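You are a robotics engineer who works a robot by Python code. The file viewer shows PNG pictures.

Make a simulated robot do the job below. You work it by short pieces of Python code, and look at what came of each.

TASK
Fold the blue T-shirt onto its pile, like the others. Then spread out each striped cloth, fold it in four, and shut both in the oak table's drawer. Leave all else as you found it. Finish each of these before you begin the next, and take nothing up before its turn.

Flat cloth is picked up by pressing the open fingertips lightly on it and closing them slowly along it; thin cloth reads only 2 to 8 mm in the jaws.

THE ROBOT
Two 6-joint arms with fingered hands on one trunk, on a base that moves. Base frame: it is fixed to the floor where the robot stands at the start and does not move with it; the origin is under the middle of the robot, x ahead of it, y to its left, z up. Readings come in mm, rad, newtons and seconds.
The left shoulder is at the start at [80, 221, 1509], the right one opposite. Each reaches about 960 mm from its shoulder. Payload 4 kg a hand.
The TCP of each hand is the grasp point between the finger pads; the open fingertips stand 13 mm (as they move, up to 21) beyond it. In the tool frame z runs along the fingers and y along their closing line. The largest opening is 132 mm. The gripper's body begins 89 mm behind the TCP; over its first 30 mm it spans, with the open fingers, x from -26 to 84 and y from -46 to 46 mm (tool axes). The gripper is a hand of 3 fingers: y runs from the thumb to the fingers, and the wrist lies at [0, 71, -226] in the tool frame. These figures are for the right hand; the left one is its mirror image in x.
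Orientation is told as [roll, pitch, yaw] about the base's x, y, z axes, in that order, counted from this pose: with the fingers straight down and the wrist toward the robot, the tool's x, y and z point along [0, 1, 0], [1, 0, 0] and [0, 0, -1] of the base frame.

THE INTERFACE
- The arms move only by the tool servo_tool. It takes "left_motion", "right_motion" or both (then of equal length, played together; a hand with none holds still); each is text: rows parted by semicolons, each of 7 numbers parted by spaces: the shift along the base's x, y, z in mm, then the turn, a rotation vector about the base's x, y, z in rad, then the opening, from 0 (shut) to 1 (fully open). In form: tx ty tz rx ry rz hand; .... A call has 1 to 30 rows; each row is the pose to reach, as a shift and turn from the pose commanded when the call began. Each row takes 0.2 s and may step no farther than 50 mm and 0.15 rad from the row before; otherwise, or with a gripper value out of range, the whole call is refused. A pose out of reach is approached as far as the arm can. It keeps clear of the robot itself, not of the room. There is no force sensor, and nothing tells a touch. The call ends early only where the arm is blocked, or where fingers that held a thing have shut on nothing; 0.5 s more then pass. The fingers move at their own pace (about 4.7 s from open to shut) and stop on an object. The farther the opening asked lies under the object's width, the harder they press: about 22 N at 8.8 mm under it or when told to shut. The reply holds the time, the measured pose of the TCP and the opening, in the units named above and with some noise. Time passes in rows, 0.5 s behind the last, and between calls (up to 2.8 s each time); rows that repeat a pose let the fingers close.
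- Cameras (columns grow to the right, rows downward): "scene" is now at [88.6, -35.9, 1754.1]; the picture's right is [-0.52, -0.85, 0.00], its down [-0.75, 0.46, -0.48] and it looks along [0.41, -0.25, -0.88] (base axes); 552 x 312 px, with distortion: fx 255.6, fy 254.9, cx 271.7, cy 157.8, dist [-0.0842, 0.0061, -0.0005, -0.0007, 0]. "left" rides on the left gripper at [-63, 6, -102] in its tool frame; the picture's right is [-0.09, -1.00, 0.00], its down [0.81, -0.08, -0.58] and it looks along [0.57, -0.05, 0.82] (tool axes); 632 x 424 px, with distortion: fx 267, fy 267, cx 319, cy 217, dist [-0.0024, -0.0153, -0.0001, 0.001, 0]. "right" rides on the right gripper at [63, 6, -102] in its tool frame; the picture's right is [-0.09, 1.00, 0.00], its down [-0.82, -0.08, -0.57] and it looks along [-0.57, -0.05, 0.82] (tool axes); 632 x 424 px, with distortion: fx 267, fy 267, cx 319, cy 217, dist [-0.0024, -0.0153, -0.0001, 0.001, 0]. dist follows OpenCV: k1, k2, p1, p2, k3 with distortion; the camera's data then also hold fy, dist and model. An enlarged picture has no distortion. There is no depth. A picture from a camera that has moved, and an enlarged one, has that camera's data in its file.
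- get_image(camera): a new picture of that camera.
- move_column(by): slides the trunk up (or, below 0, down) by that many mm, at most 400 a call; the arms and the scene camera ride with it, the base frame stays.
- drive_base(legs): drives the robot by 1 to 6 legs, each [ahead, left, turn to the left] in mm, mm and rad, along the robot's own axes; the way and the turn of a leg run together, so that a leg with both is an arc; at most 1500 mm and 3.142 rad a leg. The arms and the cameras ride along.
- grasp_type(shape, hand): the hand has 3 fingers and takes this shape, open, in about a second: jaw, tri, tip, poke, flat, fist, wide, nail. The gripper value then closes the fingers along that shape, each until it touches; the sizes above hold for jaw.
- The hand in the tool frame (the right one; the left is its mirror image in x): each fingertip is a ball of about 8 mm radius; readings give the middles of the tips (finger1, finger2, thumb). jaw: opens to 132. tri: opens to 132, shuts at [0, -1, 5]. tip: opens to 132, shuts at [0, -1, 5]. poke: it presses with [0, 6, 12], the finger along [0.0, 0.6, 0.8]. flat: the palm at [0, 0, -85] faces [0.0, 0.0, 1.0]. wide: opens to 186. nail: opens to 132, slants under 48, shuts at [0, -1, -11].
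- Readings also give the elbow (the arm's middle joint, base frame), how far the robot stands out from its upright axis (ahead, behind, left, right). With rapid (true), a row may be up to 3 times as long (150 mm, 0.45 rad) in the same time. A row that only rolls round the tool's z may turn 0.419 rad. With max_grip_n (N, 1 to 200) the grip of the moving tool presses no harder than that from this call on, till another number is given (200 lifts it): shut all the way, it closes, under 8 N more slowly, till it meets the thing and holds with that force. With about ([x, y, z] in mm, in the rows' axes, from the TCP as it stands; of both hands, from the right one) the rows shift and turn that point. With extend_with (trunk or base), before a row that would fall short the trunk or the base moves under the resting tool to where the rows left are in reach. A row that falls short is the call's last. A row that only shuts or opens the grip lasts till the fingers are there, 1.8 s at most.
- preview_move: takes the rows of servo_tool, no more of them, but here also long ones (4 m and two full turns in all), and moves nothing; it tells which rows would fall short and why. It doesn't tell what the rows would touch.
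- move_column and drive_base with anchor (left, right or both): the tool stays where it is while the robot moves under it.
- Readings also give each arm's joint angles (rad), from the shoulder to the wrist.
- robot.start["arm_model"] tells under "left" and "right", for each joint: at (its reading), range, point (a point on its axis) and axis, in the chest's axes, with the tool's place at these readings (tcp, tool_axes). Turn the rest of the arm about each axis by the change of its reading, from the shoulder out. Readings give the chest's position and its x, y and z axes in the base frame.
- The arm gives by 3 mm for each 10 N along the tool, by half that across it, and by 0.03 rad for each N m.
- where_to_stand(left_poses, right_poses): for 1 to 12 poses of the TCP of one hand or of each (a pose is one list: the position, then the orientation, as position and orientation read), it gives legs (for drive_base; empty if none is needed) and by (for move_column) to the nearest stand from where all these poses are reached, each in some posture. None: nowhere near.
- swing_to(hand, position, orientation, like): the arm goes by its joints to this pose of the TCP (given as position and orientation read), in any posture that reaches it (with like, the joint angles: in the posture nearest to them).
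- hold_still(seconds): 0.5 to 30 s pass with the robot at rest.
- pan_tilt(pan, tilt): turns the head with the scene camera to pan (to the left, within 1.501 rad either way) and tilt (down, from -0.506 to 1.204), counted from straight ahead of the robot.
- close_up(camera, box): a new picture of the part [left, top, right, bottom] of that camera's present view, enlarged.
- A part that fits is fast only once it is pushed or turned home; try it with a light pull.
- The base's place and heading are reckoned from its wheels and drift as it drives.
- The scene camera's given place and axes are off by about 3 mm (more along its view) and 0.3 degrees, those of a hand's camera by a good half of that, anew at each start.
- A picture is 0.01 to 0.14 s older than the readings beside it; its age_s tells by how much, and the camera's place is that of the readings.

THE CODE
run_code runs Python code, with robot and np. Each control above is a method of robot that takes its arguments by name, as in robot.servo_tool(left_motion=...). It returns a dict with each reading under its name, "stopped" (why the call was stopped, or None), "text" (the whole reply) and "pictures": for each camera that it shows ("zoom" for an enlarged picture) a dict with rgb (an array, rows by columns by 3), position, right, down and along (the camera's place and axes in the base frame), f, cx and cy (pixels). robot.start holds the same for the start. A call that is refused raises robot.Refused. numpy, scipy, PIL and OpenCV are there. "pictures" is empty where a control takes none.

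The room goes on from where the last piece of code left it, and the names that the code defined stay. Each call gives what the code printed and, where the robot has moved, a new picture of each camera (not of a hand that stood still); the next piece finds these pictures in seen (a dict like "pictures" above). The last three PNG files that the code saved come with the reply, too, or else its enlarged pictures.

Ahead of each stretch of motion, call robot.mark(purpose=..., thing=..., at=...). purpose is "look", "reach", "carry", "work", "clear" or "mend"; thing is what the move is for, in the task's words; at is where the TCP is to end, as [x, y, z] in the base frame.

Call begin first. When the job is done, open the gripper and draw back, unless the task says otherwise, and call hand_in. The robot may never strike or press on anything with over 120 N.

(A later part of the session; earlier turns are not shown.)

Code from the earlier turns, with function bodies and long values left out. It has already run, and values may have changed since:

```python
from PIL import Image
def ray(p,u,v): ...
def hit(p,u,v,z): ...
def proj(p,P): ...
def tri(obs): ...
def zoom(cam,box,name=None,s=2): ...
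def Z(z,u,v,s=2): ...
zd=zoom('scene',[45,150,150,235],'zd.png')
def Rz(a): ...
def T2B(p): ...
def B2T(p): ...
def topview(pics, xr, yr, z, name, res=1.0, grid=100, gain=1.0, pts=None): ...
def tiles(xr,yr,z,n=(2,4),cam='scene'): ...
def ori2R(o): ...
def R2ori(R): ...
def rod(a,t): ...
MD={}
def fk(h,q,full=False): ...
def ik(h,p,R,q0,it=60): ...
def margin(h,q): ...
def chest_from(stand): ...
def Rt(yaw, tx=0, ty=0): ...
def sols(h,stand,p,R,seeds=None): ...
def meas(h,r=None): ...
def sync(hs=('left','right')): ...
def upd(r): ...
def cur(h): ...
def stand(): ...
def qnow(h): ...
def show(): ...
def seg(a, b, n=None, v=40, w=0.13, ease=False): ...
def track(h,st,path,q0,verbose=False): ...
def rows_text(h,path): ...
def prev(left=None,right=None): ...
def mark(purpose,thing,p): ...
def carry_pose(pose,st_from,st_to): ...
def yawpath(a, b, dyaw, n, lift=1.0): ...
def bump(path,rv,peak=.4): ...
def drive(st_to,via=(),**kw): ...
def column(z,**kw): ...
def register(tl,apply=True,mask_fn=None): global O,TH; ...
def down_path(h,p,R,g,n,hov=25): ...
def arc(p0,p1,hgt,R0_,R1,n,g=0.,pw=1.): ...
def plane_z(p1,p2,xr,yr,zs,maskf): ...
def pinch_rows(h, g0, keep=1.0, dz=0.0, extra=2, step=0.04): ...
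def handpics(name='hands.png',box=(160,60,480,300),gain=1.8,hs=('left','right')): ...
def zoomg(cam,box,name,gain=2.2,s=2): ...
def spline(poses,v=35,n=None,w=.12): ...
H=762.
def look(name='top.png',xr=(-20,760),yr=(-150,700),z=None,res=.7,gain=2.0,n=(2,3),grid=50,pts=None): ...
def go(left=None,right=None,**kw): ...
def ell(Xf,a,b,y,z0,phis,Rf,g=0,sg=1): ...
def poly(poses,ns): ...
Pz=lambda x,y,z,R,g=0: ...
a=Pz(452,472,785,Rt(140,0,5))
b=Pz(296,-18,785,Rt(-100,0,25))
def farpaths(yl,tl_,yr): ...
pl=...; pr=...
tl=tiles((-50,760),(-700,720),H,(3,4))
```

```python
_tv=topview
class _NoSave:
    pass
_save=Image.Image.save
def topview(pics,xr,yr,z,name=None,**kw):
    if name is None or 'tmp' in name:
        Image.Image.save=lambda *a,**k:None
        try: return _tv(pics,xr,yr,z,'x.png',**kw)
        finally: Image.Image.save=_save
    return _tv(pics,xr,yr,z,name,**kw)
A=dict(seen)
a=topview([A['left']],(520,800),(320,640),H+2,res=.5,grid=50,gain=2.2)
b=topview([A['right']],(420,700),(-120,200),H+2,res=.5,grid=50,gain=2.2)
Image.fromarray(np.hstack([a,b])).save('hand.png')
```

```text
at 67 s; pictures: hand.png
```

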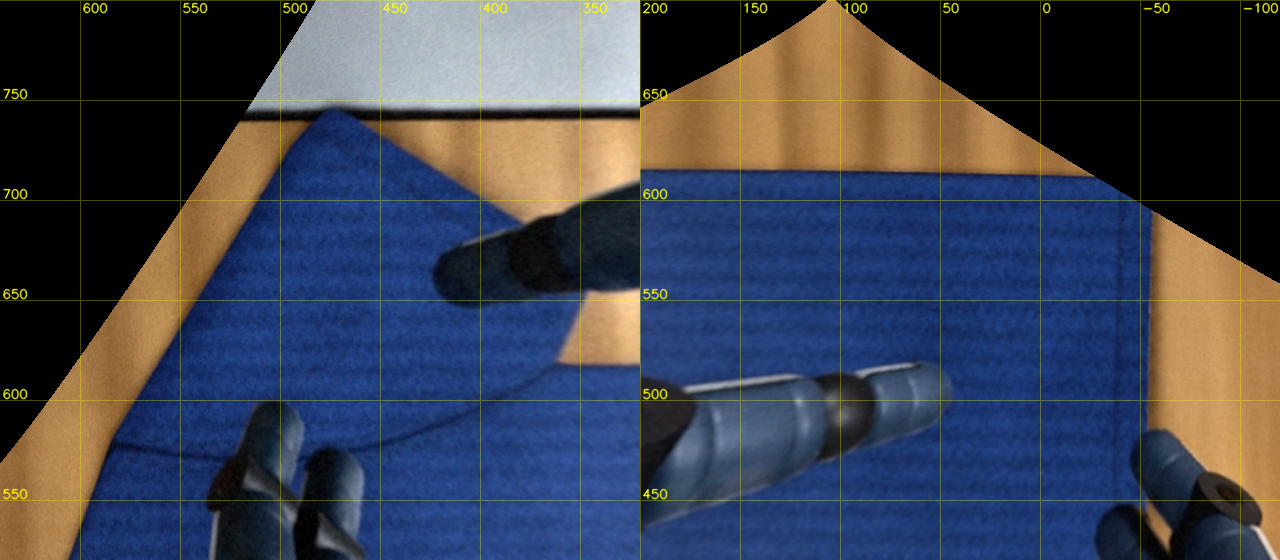

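```python
def tips(R,g):
    hw=8+66*g; return np.array([[12,hw,4.8],[-12,hw,4.8],[0,-hw-1,4.1]])@R.T
def tcpz(R,g,zt): return zt-tips(R,g)[:,2].min()
ZT=772.  # commanded height of a tip's middle that just touches two plies on the table
def pinch(h,g0,keep=0.,zt=None,relief=3.5,extra=3,step=.04):
    p,R,_=cur(h); out=[]; n=int(np.ceil(g0/step)); d=-R[:,1].copy(); d[2]=0; d/=np.linalg.norm(d)
    if zt is None: zt=p[2]+tips(R,g0)[:,2].min()
    for i in range(1,n+1):
        g=g0*(1-i/n); q=p+d*keep*min((g0-g)*66,g0*66-2)
        q[2]=tcpz(R,g,zt+relief*np.clip((.12-g)/.1,0,1)); out.append((q,R,g))
    return out+[out[-1]]*extra
RL=Rt(103,4.5,-11);RR=Rt(-92)
print(tips(RL,.4))
gl=np.array([711,465,tcpz(RL,.4,ZT-2.7)]);gr=np.array([591,-19,tcpz(RR,.35,ZT-2.7)])
pl=down_path('left',gl+[0,0,6],RL,.4,9)+[(gl+[0,0,3],RL,.4),(gl,RL,.4)];pr=down_path('right',gr+[0,0,6],RR,.35,9)+[(gr+[0,0,3],RR,.35),(gr,RR,.35)]
print(track('left',stand(),pl,qnow('left')),track('right',stand(),pr,qnow('right')))
t=robot.preview_move(left_motion=rows_text('left',pl),right_motion=rows_text('right',pr))['text'];print(t[:300])
if 'short' not in t:
    mark('reach','blue T-shirt',gl); go(pl,pr);show()
```

```text
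[[-18.39  31.24  -6.  ]
 [  4.52  36.45  -1.12]
 [  8.86 -34.13  -5.18]]
{'margin': array([1.83, 1.31, 0.57, 2.21, 0.68, 0.72]), 'err': np.float64(0.0), 'elbow_z': 985, 'dq': np.float64(0.13), 'q': array([ 0.  ,  0.86,  0.61,  0.66, -1.19,  1.55])} {'margin': array([1.56, 1.51, 0.94, 2.12, 0.14, 1.1 ]), 'err': np.float64(0.0), 'elbow_z': 971, 'dq': np.float64(0.08), 'q': array([ 0.27,  0.65,  0.98,  0.69, -1.77,  1.43])}
every row is in reach
left fingertips at the last pose, as now bent (base frame): [[1516.0, 187.0, 774.0], [1492.0, 190.0, 769.0], [1495.0, 122.0, 770.0]]
right fingertips at the last pose, as now bent (base frame): [[1216.0, -290.0, 768.0], [1194.0, -281.0, 768.0], [1231.0, -223.0, 769.0]]
left meas [712.1 465.1 776.7] cmd [711.  465.  775.3] z [ 0.19  0.08 -0.98] yaw 103 w 52.5 q [ 0.01  0.84  0.64  0.65 -1.2   1.56] tips [[-11.5, 33.7, 5.6], [12.3, 34.1, 4.3], [0.8, -34.5, 4.2]]
right meas [591.3 -19.1 776.2] cmd [591.  -19.  774.1] z [ 0.   -0.01 -1.  ] yaw -92 w 45.9 q [ 0.27  0.65  1.01  0.69 -1.78  1.44] tips [[12.6, 31.0, 4.4], [-11.8, 30.7, 5.4], [-0.4, -33.4, 3.8]]
stand [ -69.65  290.91    0.   1290.3 ] t 69.1
at 69 s; pictures: scene, right, left
```

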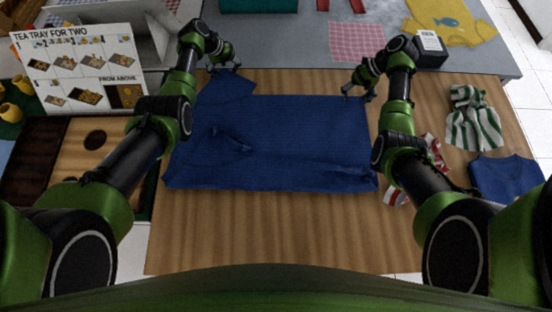

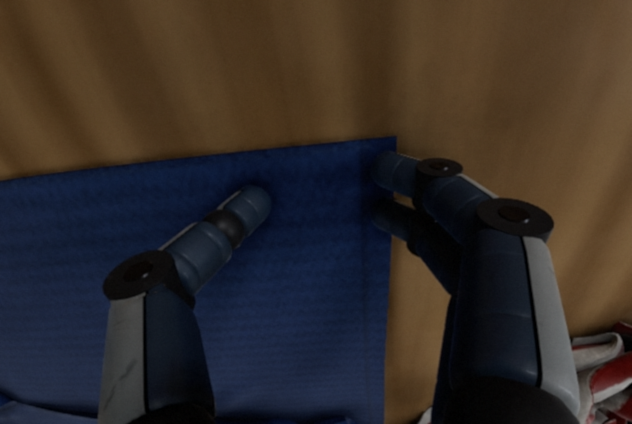

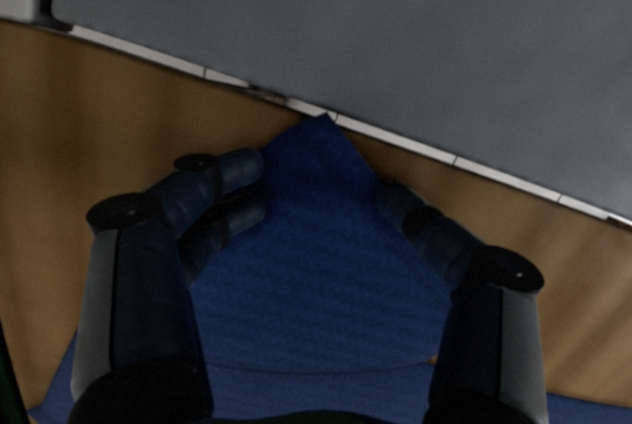

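```python
mark('work','blue T-shirt',gl)
a=pinch('left',.4,0);b=pinch('right',.35,1,step=.035)
go(a,b,max_grip_n=16);show();handpics(box=(220,100,420,270),gain=2.5)
```

```text
left meas [710.8 465.3 780.2] cmd [711.  465.  779.7] z [ 0.19  0.08 -0.98] yaw 103 w 3.7 q [ 0.01  0.83  0.69  0.65 -1.23  1.58] tips [[-11.9, 3.6, 2.1], [11.9, 6.3, 4.2], [-0.2, -3.1, 1.7]]
right meas [592.3   1.7 776.9] cmd [591.7   2.1 777.6] z [ 0. -0. -1.] yaw -92 w 11.8 q [ 0.24  0.63  1.04  0.7  -1.77  1.48] tips [[12.2, 9.2, 3.1], [-11.7, 9.5, 3.5], [-0.5, -7.1, 0.4]]
stand [ -68.1   290.74    0.   1290.  ] t 72.9
at 73 s; pictures: scene, right, left, hands.png
```

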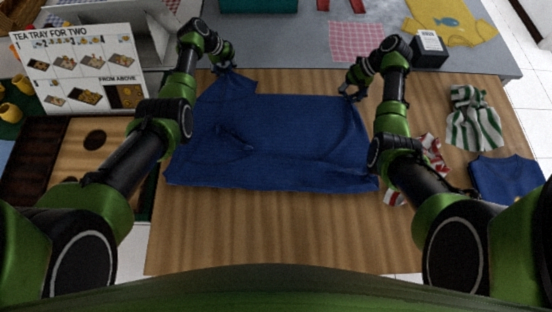

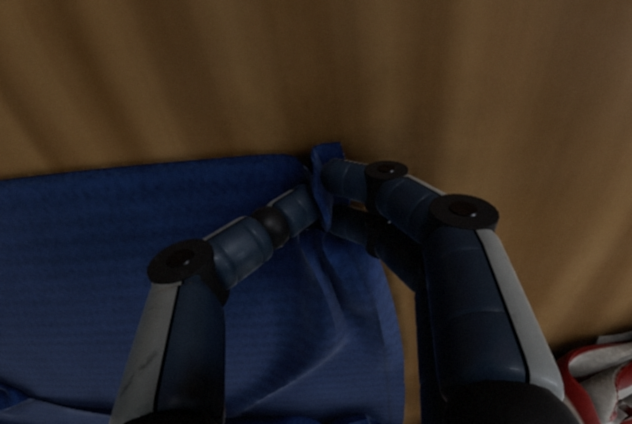

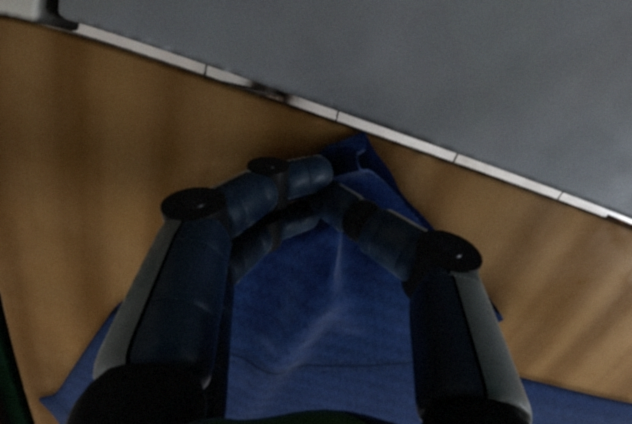

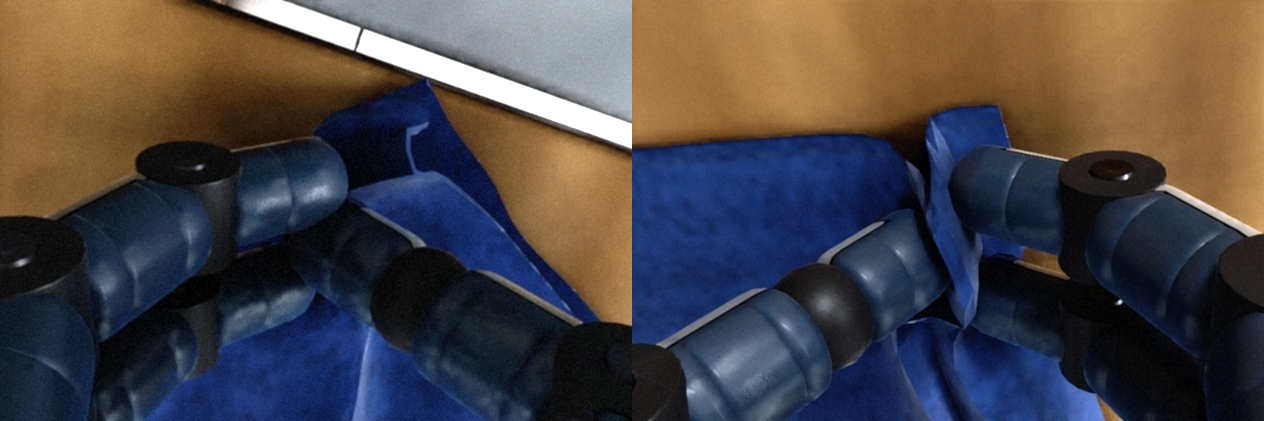

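```python
a=cur('left'); RL=Rt(148)
pl=[(a[0]+[0,0,3],a[1],.15),(a[0]+[0,0,8],a[1],.3)]+spline([(a[0]+[0,0,8],a[1],.3),Pz(700,464,800,Rt(120,2,-6),.45),Pz(690,462,800,RL,.45)],n=7)
print(track('left',stand(),pl,qnow('left')))
mark('mend','blue T-shirt',pl[-1][0]);go(pl);show()
B=robot.get_image(camera='left')['pictures']['left']
_=topview([B],(600,780),(340,600),H+3,'hand.png',res=.3,grid=20,gain=2.6)
```

```text
{'margin': array([1.85, 1.33, 0.63, 2.22, 0.77, 0.48]), 'err': np.float64(0.0), 'elbow_z': 1035, 'dq': np.float64(0.14), 'q': array([-0.02,  0.72,  0.93,  0.38, -1.06,  2.52])}
left meas [688.8 461.7 800. ] cmd [690. 462. 800.] z [ 0. -0. -1.] yaw 148 w 58.8 q [-0.02  0.71  0.96  0.39 -1.07  2.52] tips [[-12.1, 38.5, 5.9], [12.3, 37.1, 4.6], [-0.3, -39.2, 4.2]]
right meas [592.3   1.7 776.8] cmd [591.7   2.1 777.6] z [ 0. -0. -1.] yaw -92 w 11.8 q [ 0.24  0.63  1.04  0.7  -1.77  1.48] tips [[12.2, 9.2, 3.1], [-11.7, 9.5, 3.5], [-0.5, -7.1, 0.4]]
stand [ -68.28  290.67    0.   1290.  ] t 75.3
at 75 s; pictures: scene, left, hand.png
```

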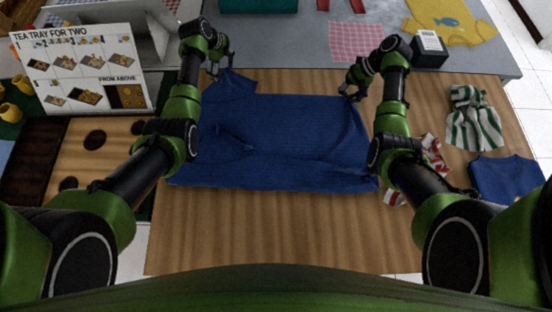

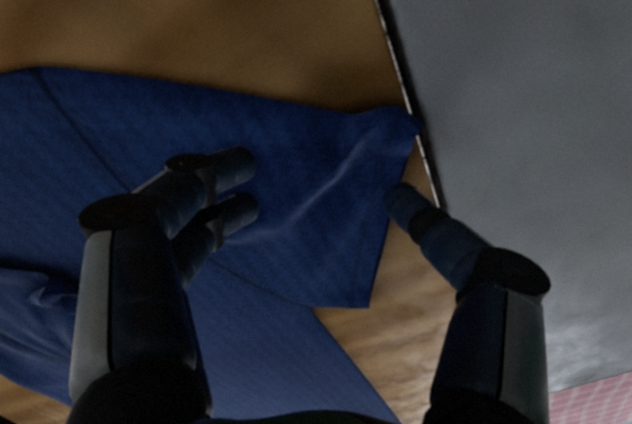

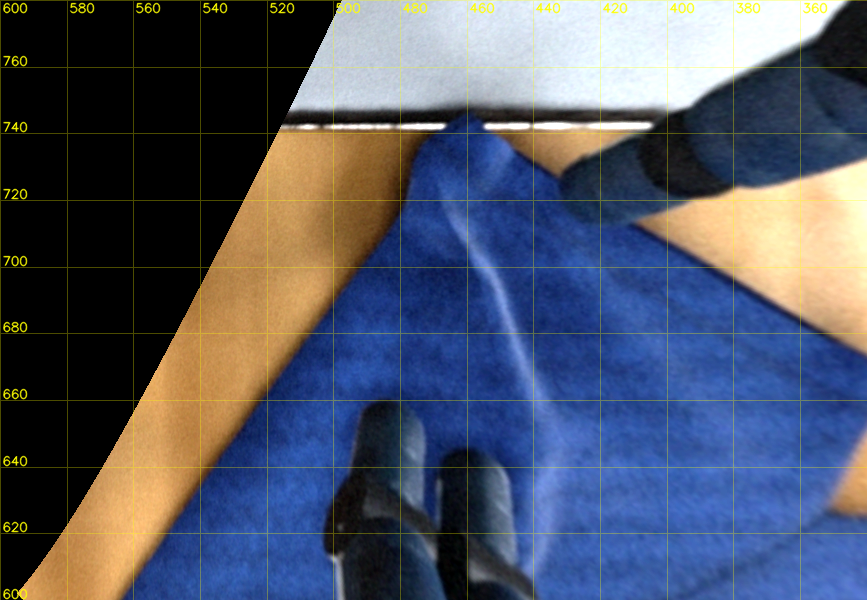

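```python
gl=np.array([693,463,tcpz(RL,.45,ZT-2.7)])
mark('mend','blue T-shirt',gl)
go(seg(cur('left'),(gl+[0,0,5],RL,.45),2)+[(gl+[0,0,2],RL,.45),(gl,RL,.45)]);print(meas('left')[0][2],gl[2])
go(pinch('left',.45,-.75));show();handpics(box=(220,100,420,270),gain=2.5,hs=('left',))
```

```text
775.9 774.0999999999999
left meas [674.1 474.2 778. ] cmd [675.4 474.  777.6] z [ 0. -0. -1.] yaw 148 w 11.8 q [ 0.    0.66  0.99  0.4  -1.06  2.49] tips [[-11.9, 11.0, 3.4], [11.6, 8.5, 2.6], [-0.5, -6.6, 0.1]]
right meas [592.2   2.3 777.1] cmd [591.7   2.1 777.6] z [ 0. -0. -1.] yaw -92 w 11.8 q [ 0.23  0.63  1.04  0.7  -1.77  1.48] tips [[12.2, 9.2, 3.1], [-11.7, 9.5, 3.5], [-0.5, -7.1, 0.4]]
stand [ -68.25  290.58    0.   1290.  ] t 80.0
at 80 s; pictures: scene, left, hands.png
```

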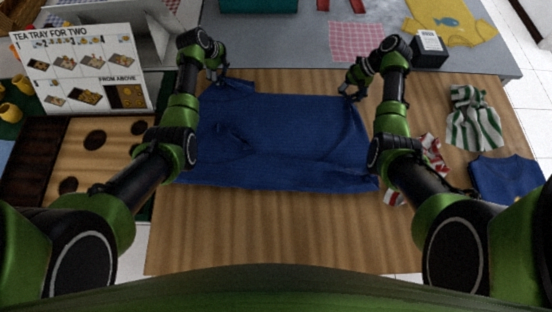

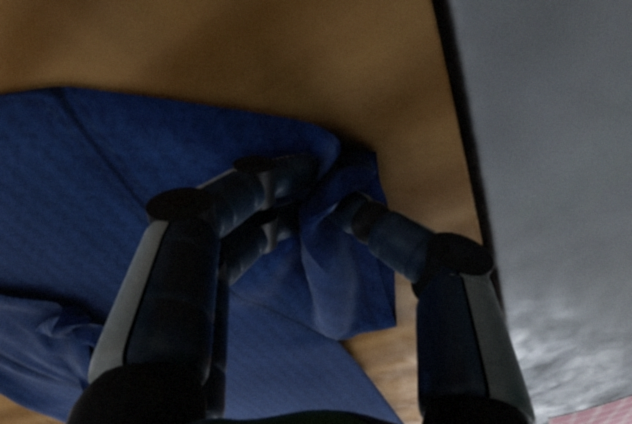

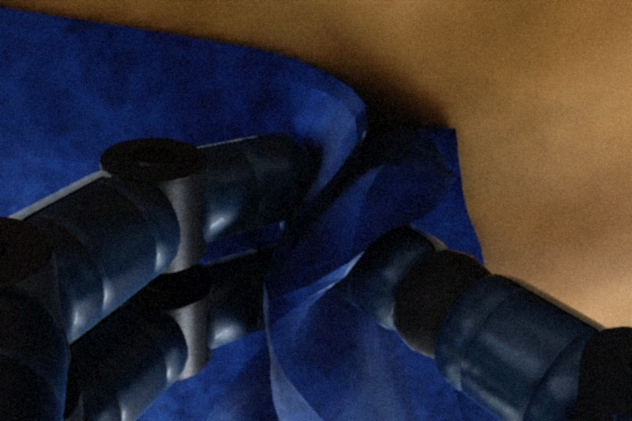

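```python
pl=spline([cur('left'),Pz(648,475,825,Rt(148,0,-4)),Pz(595,475,880,Rt(148,0,-12)),Pz(540,475,898,Rt(148,0,-20)),Pz(490,475,856,Rt(148,0,-26)),Pz(430,475,795,Rt(148,0,-30))],n=17)
pr=spline([cur('right'),Pz(582,1,798,Rt(-92,0,-5)),Pz(555,0,824,Rt(-92,0,-15)),Pz(524,0,832,Rt(-92,0,-26)),Pz(500,0,815,Rt(-92,0,-36)),Pz(474,-2,790,Rt(-92,0,-45))],n=17)
print(track('left',stand(),pl,qnow('left')),track('right',stand(),pr,qnow('right')))
t=robot.preview_move(left_motion=rows_text('left',pl),right_motion=rows_text('right',pr))['text'];print(t[:300])
if 'short' not in t:
    mark('work','blue T-shirt',pl[-1][0]);go(pl,pr);show();t=look(xr=(100,760))
```

```text
{'margin': array([1.87, 0.82, 0.43, 2.32, 0.73, 0.42]), 'err': np.float64(0.0), 'elbow_z': 913, 'dq': np.float64(0.13), 'q': array([-0.  , -0.33,  2.12,  0.54, -0.72,  2.27])} {'margin': array([1.42, 1.03, 0.66, 1.89, 0.19, 1.51]), 'err': np.float64(0.0), 'elbow_z': 914, 'dq': np.float64(0.1), 'q': array([ 0.44, -0.12,  1.9 ,  0.97, -1.46,  0.91])}
every row is in reach
left fingertips at the last pose, as now bent (base frame): [[1244.0, 278.0, 791.0], [1227.0, 262.0, 785.0], [1243.0, 258.0, 798.0]]
right fingertips at the last pose, as now bent (base frame): [[1120.0, -211.0, 796.0], [1104.0, -204.0, 779.0], [1117.0, -191.0, 789.0]]
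left meas [429.4 475.2 794.9] cmd [430. 475. 795.] z [ 0.5   0.   -0.87] yaw 144 w 11.8 q [ 0.   -0.33  2.12  0.54 -0.73  2.28] tips [[-12.3, 8.6, 3.4], [11.5, 8.6, 3.1], [-0.5, -6.6, 0.1]]
right meas [474.1  -1.8 790. ] cmd [474.  -2. 790.] z [ 0.71  0.   -0.71] yaw -91 w 11.8 q [ 0.44 -0.12  1.9   0.97 -1.45  0.92] tips [[12.2, 9.2, 3.1], [-11.7, 9.5, 3.5], [-0.5, -7.1, 0.4]]
stand [ -71.36  290.91    0.   1290.  ] t 84.7
at 85 s; pictures: scene, right, left, top.png
```

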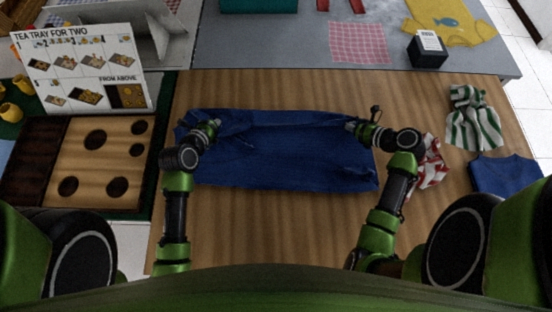

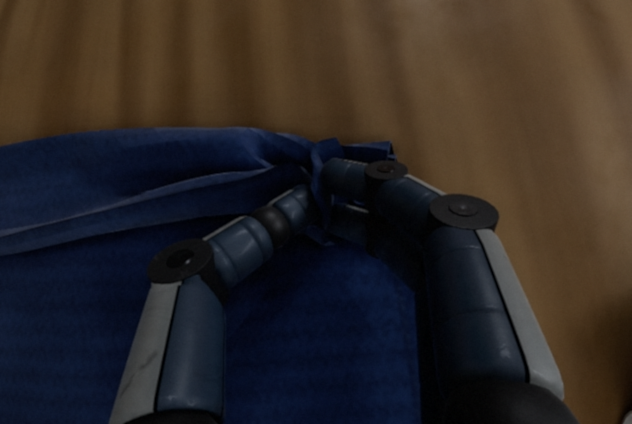

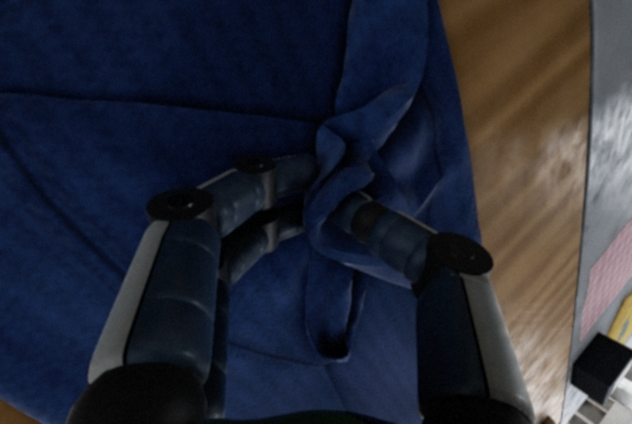

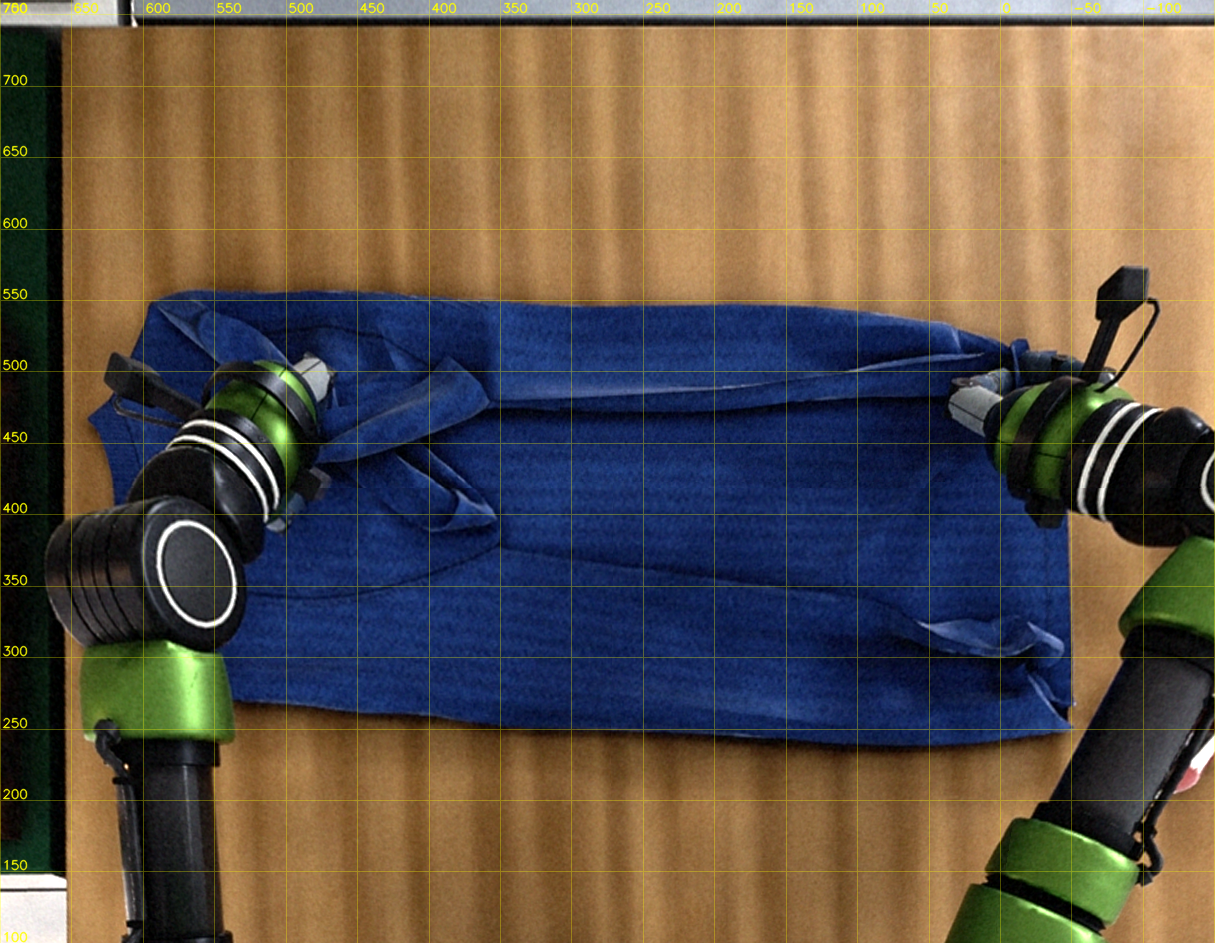

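```python
pl=seg(cur('left'),Pz(386,479,793,Rt(148,0,-24)),5);pr=seg(cur('right'),Pz(450,-7,790,Rt(-92,0,-45)),5)
mark('work','blue T-shirt',pl[-1][0]);go(pl,pr);show();t=look(xr=(100,660))
```

```text
left meas [386.1 478.6 792.9] cmd [386. 479. 793.] z [ 0.41  0.   -0.91] yaw 146 w 11.8 q [ 0.01 -0.4   2.21  0.49 -0.84  2.35] tips [[-12.3, 8.6, 3.4], [11.5, 8.6, 3.1], [-0.5, -6.6, 0.1]]
right meas [449.9  -6.9 790.1] cmd [450.  -7. 790.] z [ 0.71  0.   -0.71] yaw -91 w 11.8 q [ 0.49 -0.17  1.95  0.98 -1.49  0.89] tips [[12.2, 9.2, 3.1], [-11.7, 9.5, 3.5], [-0.5, -7.1, 0.4]]
stand [ -71.49  290.97    0.   1290.  ] t 86.3
at 86 s; pictures: scene, right, left, top.png
```

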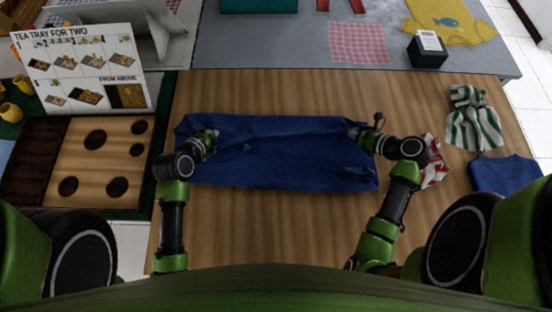

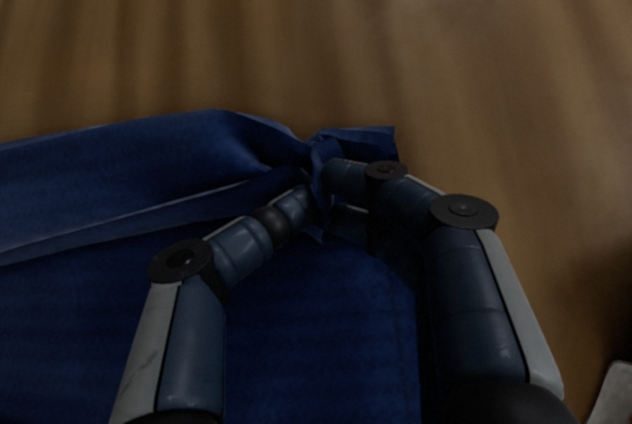

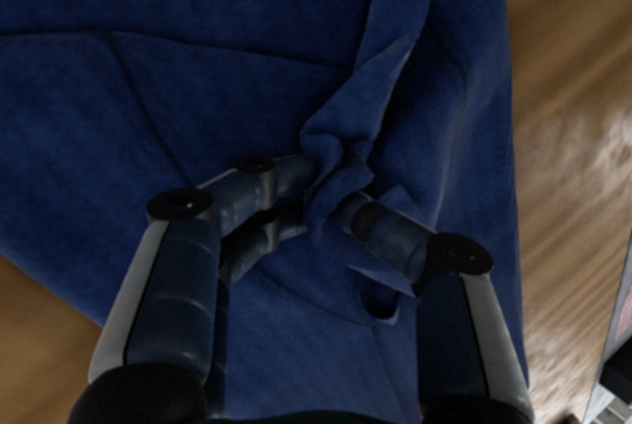

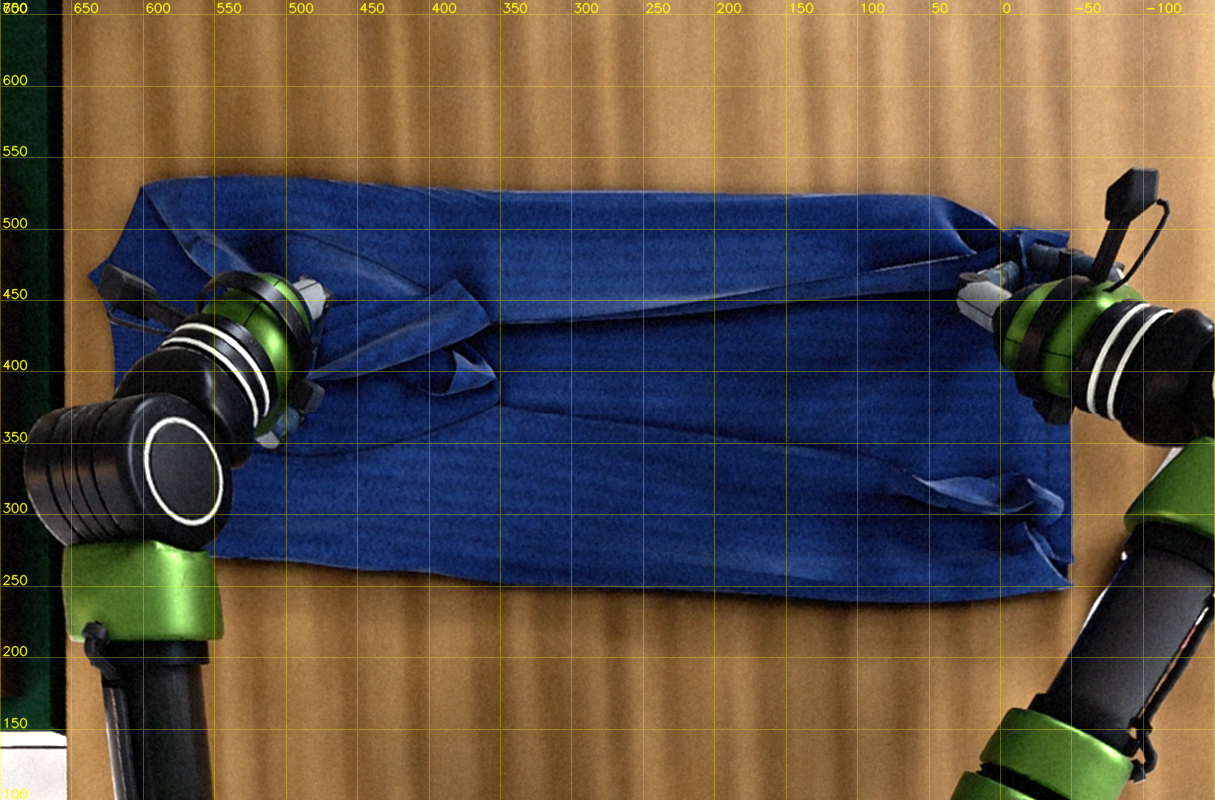

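```python
a=cur('left');b=cur('right');pl=[];pr=[]
for i in range(1,7):
    pl.append((a[0]+a[1][:,1]*[1,1,0]*3.3*i+[0,0,1.5*i],a[1],.05*i)); pr.append((b[0]+[0,-3*i,0],b[1],.05*i))
pl+=spline([pl[-1],Pz(325,505,800,Rt(148,0,-12),.4),Pz(305,512,825,Rt(148,0,-10),.4),Pz(330,515,890,Rt(148,0,-10),.4)],n=8)
pr+=spline([pr[-1],Pz(435,-30,798,Rt(-92,0,-42),.4),Pz(420,-25,830,Rt(-100,0,-30),.4),Pz(380,20,890,Rt(-120,0,-15),.4)],n=8)
print(track('left',stand(),pl,qnow('left')),track('right',stand(),pr,qnow('right')))
t=robot.preview_move(left_motion=rows_text('left',pl),right_motion=rows_text('right',pr))['text'];print(t[:300])
if 'short' not in t:
    mark('clear','blue T-shirt',pl[-1][0]);go(pl,pr);show();t=look(xr=(100,660))
```

```text
{'margin': array([1.68, 0.71, 0.06, 2.33, 0.49, 0.47]), 'err': np.float64(0.0), 'elbow_z': 918, 'dq': np.float64(0.1), 'q': array([ 0.17, -0.27,  2.51,  0.47, -1.51,  2.53])} {'margin': array([1.31, 0.99, 0.25, 1.87, 0.23, 1.  ]), 'err': np.float64(0.0), 'elbow_z': 914, 'dq': np.float64(0.15), 'q': array([ 0.38, -0.07,  2.31,  0.81, -1.78,  2.  ])}
every row is in reach
left fingertips at the last pose, as now bent (base frame): [[1164.0, 350.0, 887.0], [1146.0, 335.0, 885.0], [1164.0, 331.0, 891.0]]
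right fingertips at the last pose, as now bent (base frame): [[1035.0, -160.0, 888.0], [1020.0, -142.0, 883.0], [1040.0, -140.0, 890.0]]
left meas [329.7 514.6 890. ] cmd [330. 515. 890.] z [ 0.18  0.   -0.98] yaw 148 w 52.9 q [ 0.18 -0.27  2.52  0.47 -1.51  2.52] tips [[-12.1, 33.3, 5.1], [12.5, 34.4, 5.3], [0.4, -36.3, 3.6]]
right meas [379.8  19.9 889.9] cmd [380.  20. 890.] z [ 0.26  0.   -0.97] yaw -119 w 52.5 q [ 0.38 -0.07  2.33  0.81 -1.78  2.  ] tips [[11.8, 34.4, 4.5], [-12.2, 33.9, 4.5], [-0.7, -35.6, 3.9]]
stand [ -71.53  291.06    0.   1290.  ] t 93.3
at 93 s; pictures: scene, right, left, top.png
```

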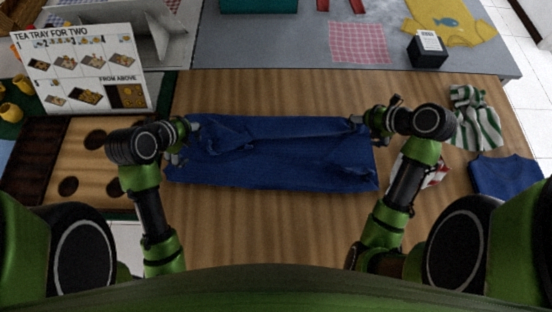

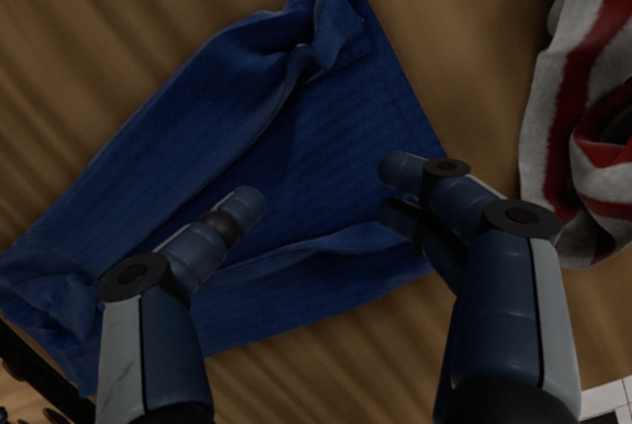

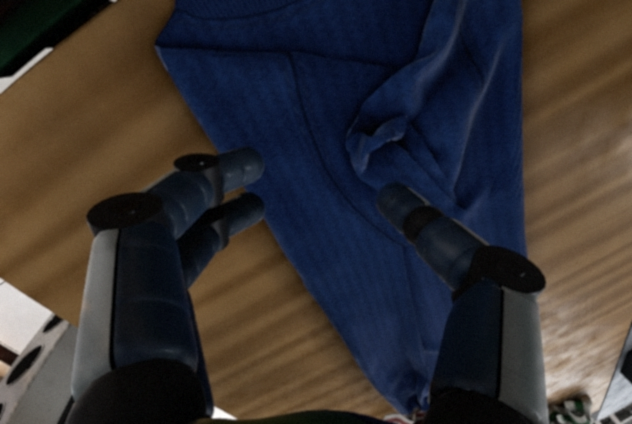

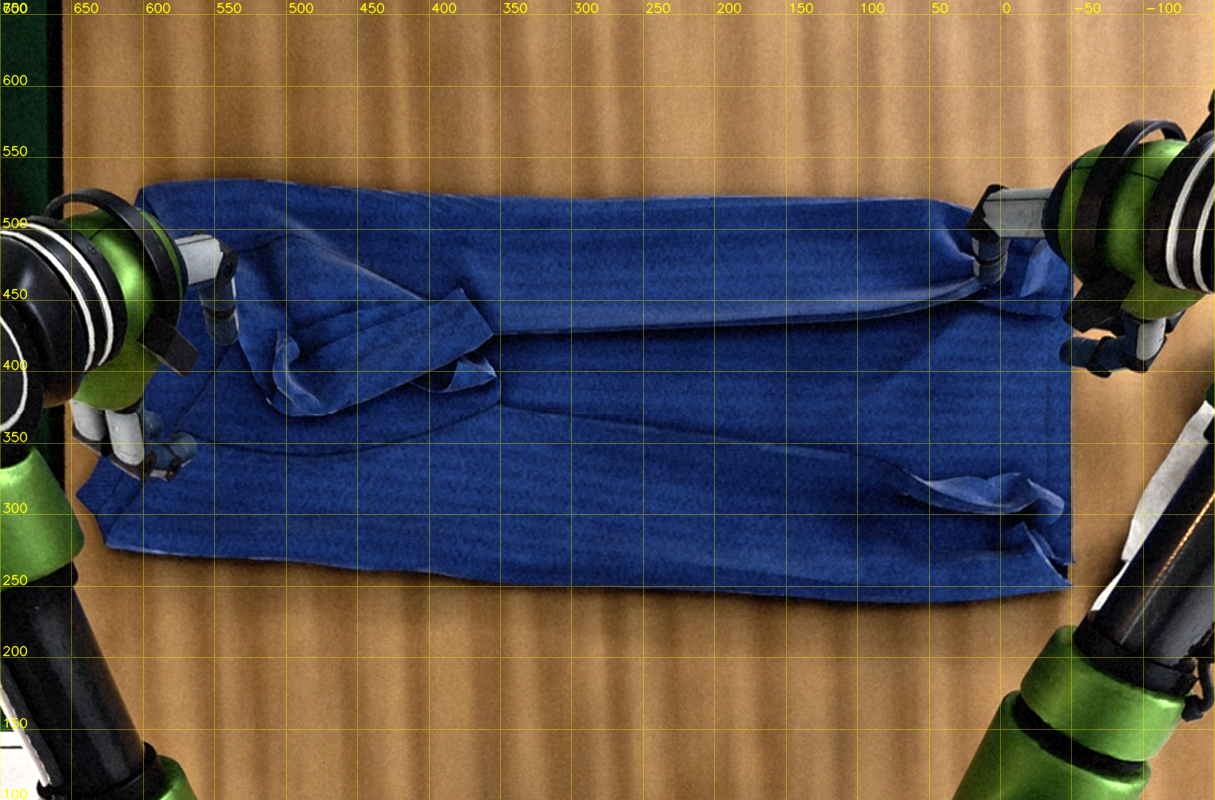

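```python
A=dict(seen)
z1=zoomg('scene',[185,108,270,165],'a.png',2.6); z2=zoomg('left',[300,20,540,260],'b.png',2.6)
```

```text
at 93 s; pictures: a.png, b.png
```

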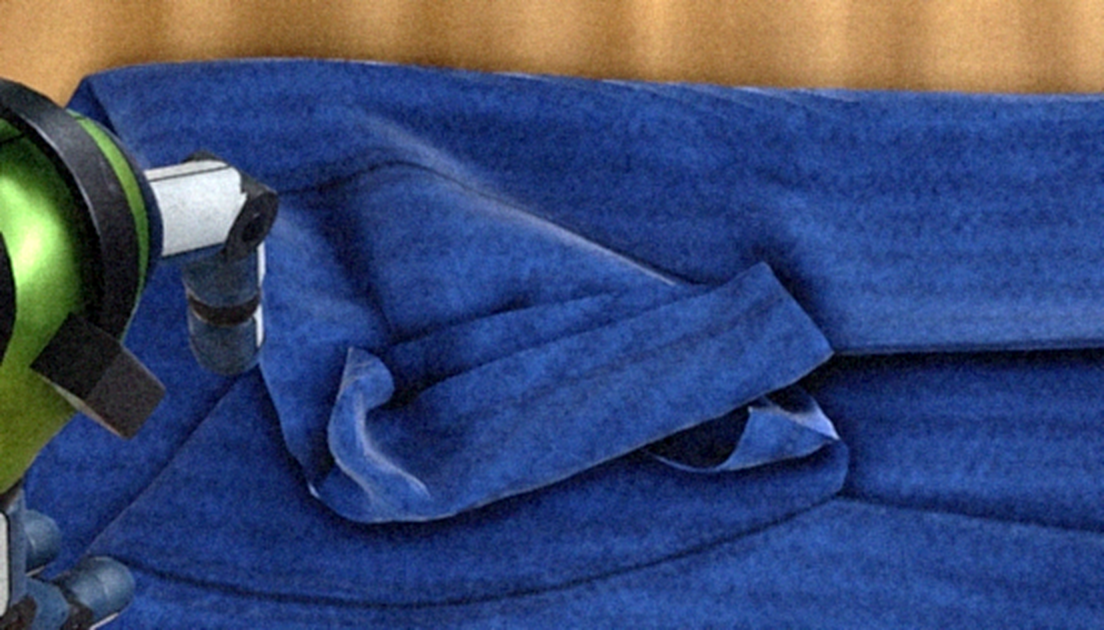

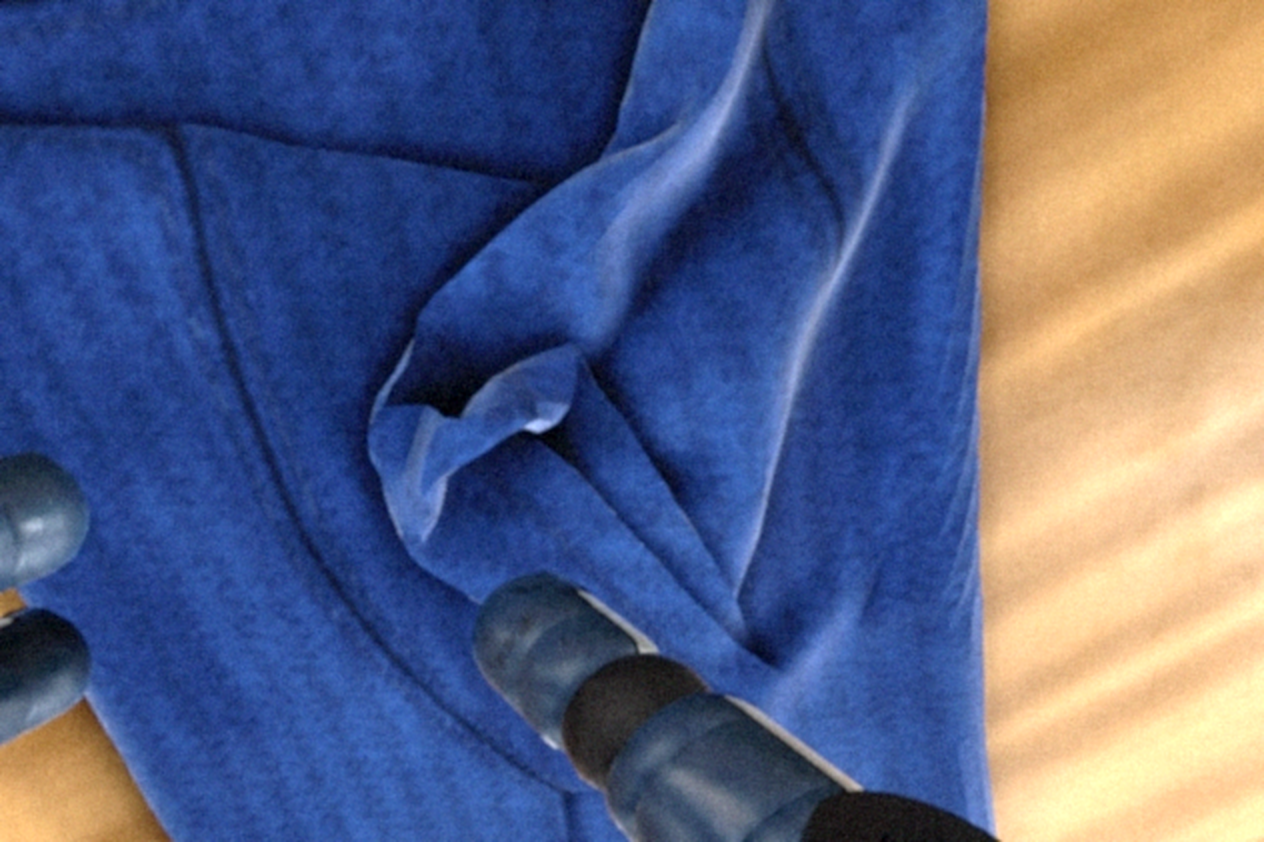

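```python
for n,a,b in [('tip',(352,348),(575,347)),('f',(312,490),(412,340)),('g',(432,500),(422,545)),('cuffcorner',(765,262),(775,668))]:
    X,e=tri([Z(z1,*a),Z(z2,*b)]);print(n,B2T(X).round(1),np.round(e,1))
a=topview([A['left']],(200,600),(400,700),H+5,'hand.png',res=.5,grid=50,gain=2.2)
```

```text
tip [409.2 495.2 800.4] [0.3 0.3]
f [379.1 508.3 774.3] [3.8 3.8]
g [362.4 468.1 795.3] [0.3 0.3]
cuffcorner [442.8 374.9 789.5] [2.1 2.1]
at 93 s; pictures: hand.png
```

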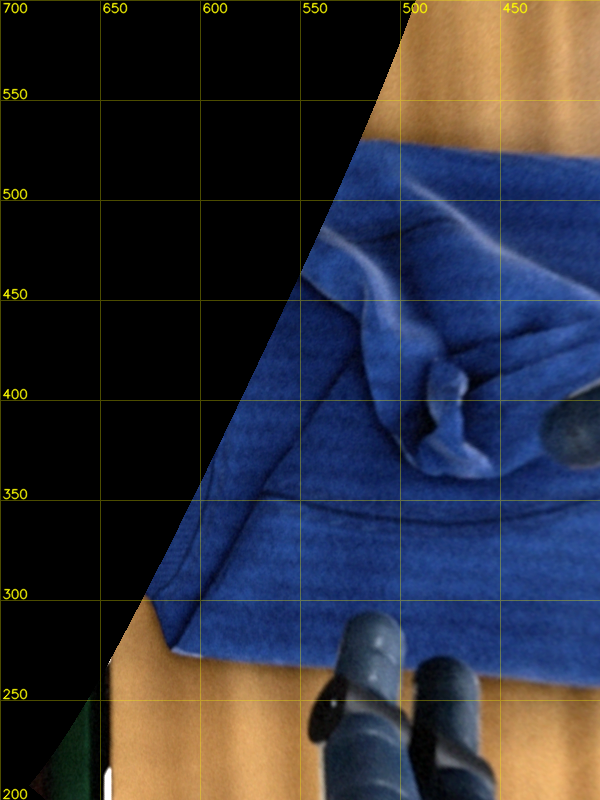

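```python
def segd(a,b,c,d):
    s=np.linspace(0,1,12)[:,None]; P=a+(b-a)*s; Q=c+(d-c)*s
    return np.linalg.norm(P[:,None]-Q[None],axis=2).min()
def caps(h,st,q):
    c,Rc=chest_from(st); p,R,P,A_=fk(h,q,True); W=lambda x:Rc@x+c; sx=1 if h=='right' else -1
    return [(W(P[1]),W(P[2]),60),(W(P[2]),W(P[3]),55),(W(P[3]),W(P[4]),42),(W(P[4]),W(P[5]),55),(W(P[5]),W(p+R@[0,0,-95]),45),(W(p+R@[0,-45,-30]),W(p+R@[0,45,-30]),25),(W(p+R@[0,0,-95]),W(p+R@[sx*70,6,-105]),22)]
def both(st,pl,pr,ql=None,qr=None,verbose=False):
    c,Rc=chest_from(st); Q={}
    for h,pa,q in(('left',pl,ql),('right',pr,qr)):
        if q is None:
            s=[s for s in sols(h,st,pa[0][0],pa[0][1]) if s[4]<0]
            if not s: print(h,'no start'); return None,None
            q=s[0]
        qs=[];err=0
        for p,R,g in pa:
            q,e1,e2=ik(h,Rc.T@(np.array(p)-c),Rc.T@R,q); qs.append(q); err=max(err,e1+300*e2)
        qs=np.array(qs);Q[h]=qs
        mm=np.minimum(qs-MD[h]['rg'][:,0],MD[h]['rg'][:,1]-qs).min(0)
        el=np.array([fk(h,q,True)[2][2] for q in qs]); bad=[abs(e[1]) for e in el if e[0]<-40]
        print('  ',h,'err',round(err,1),'margin',mm,'|q6|min',np.abs(qs[:,4]).min().round(2),'dq',np.abs(np.diff(qs,axis=0)).max().round(2) if len(qs)>1 else 0,'elbow z',round(el[:,2].min()+c[2]),'elbow |y| behind',round(min(bad)) if bad else None)
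    cl=[min(segd(a[0],a[1],b[0],b[1])-a[2]-b[2] for a in caps('left',st,x) for b in caps('right',st,y)) for x,y in zip(Q['left'],Q['right'])]
    print('   clear',round(min(cl)),'at',int(np.argmin(cl)),'of',len(cl))
    return Q['left'][-1],Q['right'][-1]
def hem_paths():
    L0_=Pz(487,2,780,Rt(92));R0__=Pz(262,6,780,Rt(-90))
    La=Pz(498,272,1032,Rt(92,0,-22));Ra=Pz(273,272,1032,Rt(-90,0,-22))
    L1=Pz(507,505,812,Rt(92,-15,-5));R1=Pz(284,505,812,Rt(-90,0,-5))
    return [L0_]+seg(L0_,La,12),[R0__]+seg(R0__,Ra,12),[La]+seg(La,L1,12),[Ra]+seg(Ra,R1,12)
a,b,c,d=hem_paths()
for s1,s2 in [((-80,130,0,1380),(-80,300,0,1380)),((-100,150,0,1350),(-100,300,0,1350)),((-90,280,-.25,1360),(-90,280,-.25,1360)),((-60,250,-.1,1350),(-60,250,-.1,1350))]:
    print(s1,s2);both(s1,a,b);both(s2,c,d)
print([B2T(hit(*Z(zd,u,v),0)).round() for u,v in [(852,561),(893,553),(893,517)]])
```

```text
(-80, 130, 0, 1380) (-80, 300, 0, 1380)
   left err 0.0 margin [1.35 1.41 0.51 2.15 0.18 1.02] |q6|min 1.14 dq 0.18 elbow z 1027 elbow |y| behind None
   right err 0.0 margin [0.88 0.83 0.26 2.17 0.38 0.53] |q6|min 1.47 dq 0.09 elbow z 1004 elbow |y| behind None
   clear -40 at 12 of 13
   left err 0.0 margin [1.46 1.39 0.64 1.9  0.32 0.93] |q6|min 1.6 dq 0.11 elbow z 1024 elbow |y| behind None
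right no start
(-100, 150, 0, 1350) (-100, 300, 0, 1350)
   left err 0.0 margin [1.33 1.5  0.55 2.16 0.16 0.98] |q6|min 1.16 dq 0.19 elbow z 1011 elbow |y| behind None
   right err 0.0 margin [0.96 0.89 0.22 2.16 0.27 0.57] |q6|min 1.6 dq 0.08 elbow z 974 elbow |y| behind None
   clear -41 at 12 of 13
   left err 0.0 margin [1.47 1.46 0.68 1.89 0.29 0.92] |q6|min 1.65 dq 0.1 elbow z 1004 elbow |y| behind None
right no start
(-90, 280, -0.25, 1360) (-90, 280, -0.25, 1360)
   left err 0.0 margin [1.38 1.42 0.43 2.27 0.25 0.8 ] |q6|min 0.98 dq 0.24 elbow z 1009 elbow |y| behind None
   right err 0.0 margin [1.08 0.99 0.14 2.12 0.09 0.78] |q6|min 1.77 dq 0.09 elbow z 984 elbow |y| behind None
   clear -2 at 12 of 13
   left err 0.0 margin [1.28 1.3  0.43 1.89 0.17 0.91] |q6|min 1.73 dq 0.1 elbow z 995 elbow |y| behind None
   right err 0.0 margin [0.76 1.22 0.14 2.43 0.21 0.66] |q6|min 1.15 dq 0.12 elbow z 989 elbow |y| behind None
   clear -38 at 12 of 13
(-60, 250, -0.1, 1350) (-60, 250, -0.1, 1350)
   left err 0.0 margin [1.25 1.43 0.41 2.29 0.21 0.8 ] |q6|min 1.04 dq 0.21 elbow z 1000 elbow |y| behind None
   right err 0.0 margin [1.03 0.82 0.01 2.13 0.09 0.65] |q6|min 1.72 dq 0.1 elbow z 974 elbow |y| behind None
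   clear -8 at 12 of 13
   left err 0.0 margin [1.41 1.31 0.41 1.88 0.14 0.91] |q6|min 1.77 dq 0.11 elbow z 986 elbow |y| behind None
   right err 0.0 margin [0.78 1.16 0.02 2.53 0.2  0.5 ] |q6|min 1.15 dq 0.12 elbow z 976 elbow |y| behind None
   clear -44 at 12 of 13
[array([ 13., 651.,   0.]), array([ 14., 611.,   0.]), array([ 50., 613.,   0.])]
at 93 s; pictures: none, as the robot has not moved
```

```python
from scipy.optimize import minimize
def evalpair(st,L,R,ql,qr):
    c,Rc=chest_from(st)
    ql,e1,e2=ik('left',Rc.T@(L[0]-c),Rc.T@L[1],ql,25); qr,f1,f2=ik('right',Rc.T@(R[0]-c),Rc.T@R[1],qr,25)
    cl=min(segd(a[0],a[1],b[0],b[1])-a[2]-b[2] for a in caps('left',st,ql)[1:] for b in caps('right',st,qr)[1:])
    ml=margin('left',ql);mr=margin('right',qr); ml[2]=min(ql[2]-.45,2.5656-ql[2]);mr[2]=min(qr[2]-.45,2.5656-qr[2])
    return cl,min(ml.min(),mr.min()),e1+f1+300*(e2+f2),ql,qr
q0l=np.array([0,.4,1.4,.7,-1.6,1.5]);q0r=q0l.copy()
def best_lean(st,pL,pR,yl=92,yr=-90,x0=None):
    def cost(v):
        cl,m,e,_,_=evalpair(st,(np.array(pL,float),Rt(yl+v[4],v[0],v[1])),(np.array(pR,float),Rt(yr+v[5],v[2],v[3])),q0l,q0r)
        return (v[:4]**2).sum()/400+(v[4:]**2).sum()/400+max(0,35-cl)**2/30+max(0,.15-m)**2*2000+e
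    r=minimize(cost,np.zeros(6) if x0 is None else x0,method='Powell',options=dict(xtol=.5,ftol=.01,maxfev=350))
    v=r.x;cl,m,e,_,_=evalpair(st,(np.array(pL,float),Rt(yl+v[4],v[0],v[1])),(np.array(pR,float),Rt(yr+v[5],v[2],v[3])),q0l,q0r)
    return v.round(),round(cl),round(m,2),round(e,1)
import time;t0=time.time()
for st in [(-70,290,-.25,1370),(-70,310,-.35,1400)]:
    print(st,evalpair(st,Pz(487,-10,777,Rt(92)),Pz(262,-10,777,Rt(-90)),q0l,q0r)[:3])
    print(' apex',best_lean(st,(498,272,1032),(273,272,1032)))
    print(' end',best_lean(st,(507,505,812),(284,505,812)))
print(time.time()-t0)
```

```text
(-70, 290, -0.25, 1370) (np.float64(88.1673920836036), np.float64(0.06398312520162164), np.float64(0.0027372157895076783))
 apex (array([-8., -3., 14.,  0.,  1., -1.]), 37, np.float64(0.15), np.float64(0.0))
 end (array([-14.,   9.,  24.,   2.,   8.,   0.]), 34, np.float64(0.15), np.float64(0.0))
(-70, 310, -0.35, 1400) (np.float64(88.16721956691256), np.float64(0.05085786309472867), np.float64(0.04822192456146467))
 apex (array([-4., -1., 12., -0.,  0., -1.]), 35, np.float64(0.15), np.float64(0.0))
 end (array([-10.,  40.,   0.,   0.,  12.,  -1.]), 38, np.float64(0.15), np.float64(0.0))
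4.0039286613464355
at 93 s; pictures: none, as the robot has not moved
```

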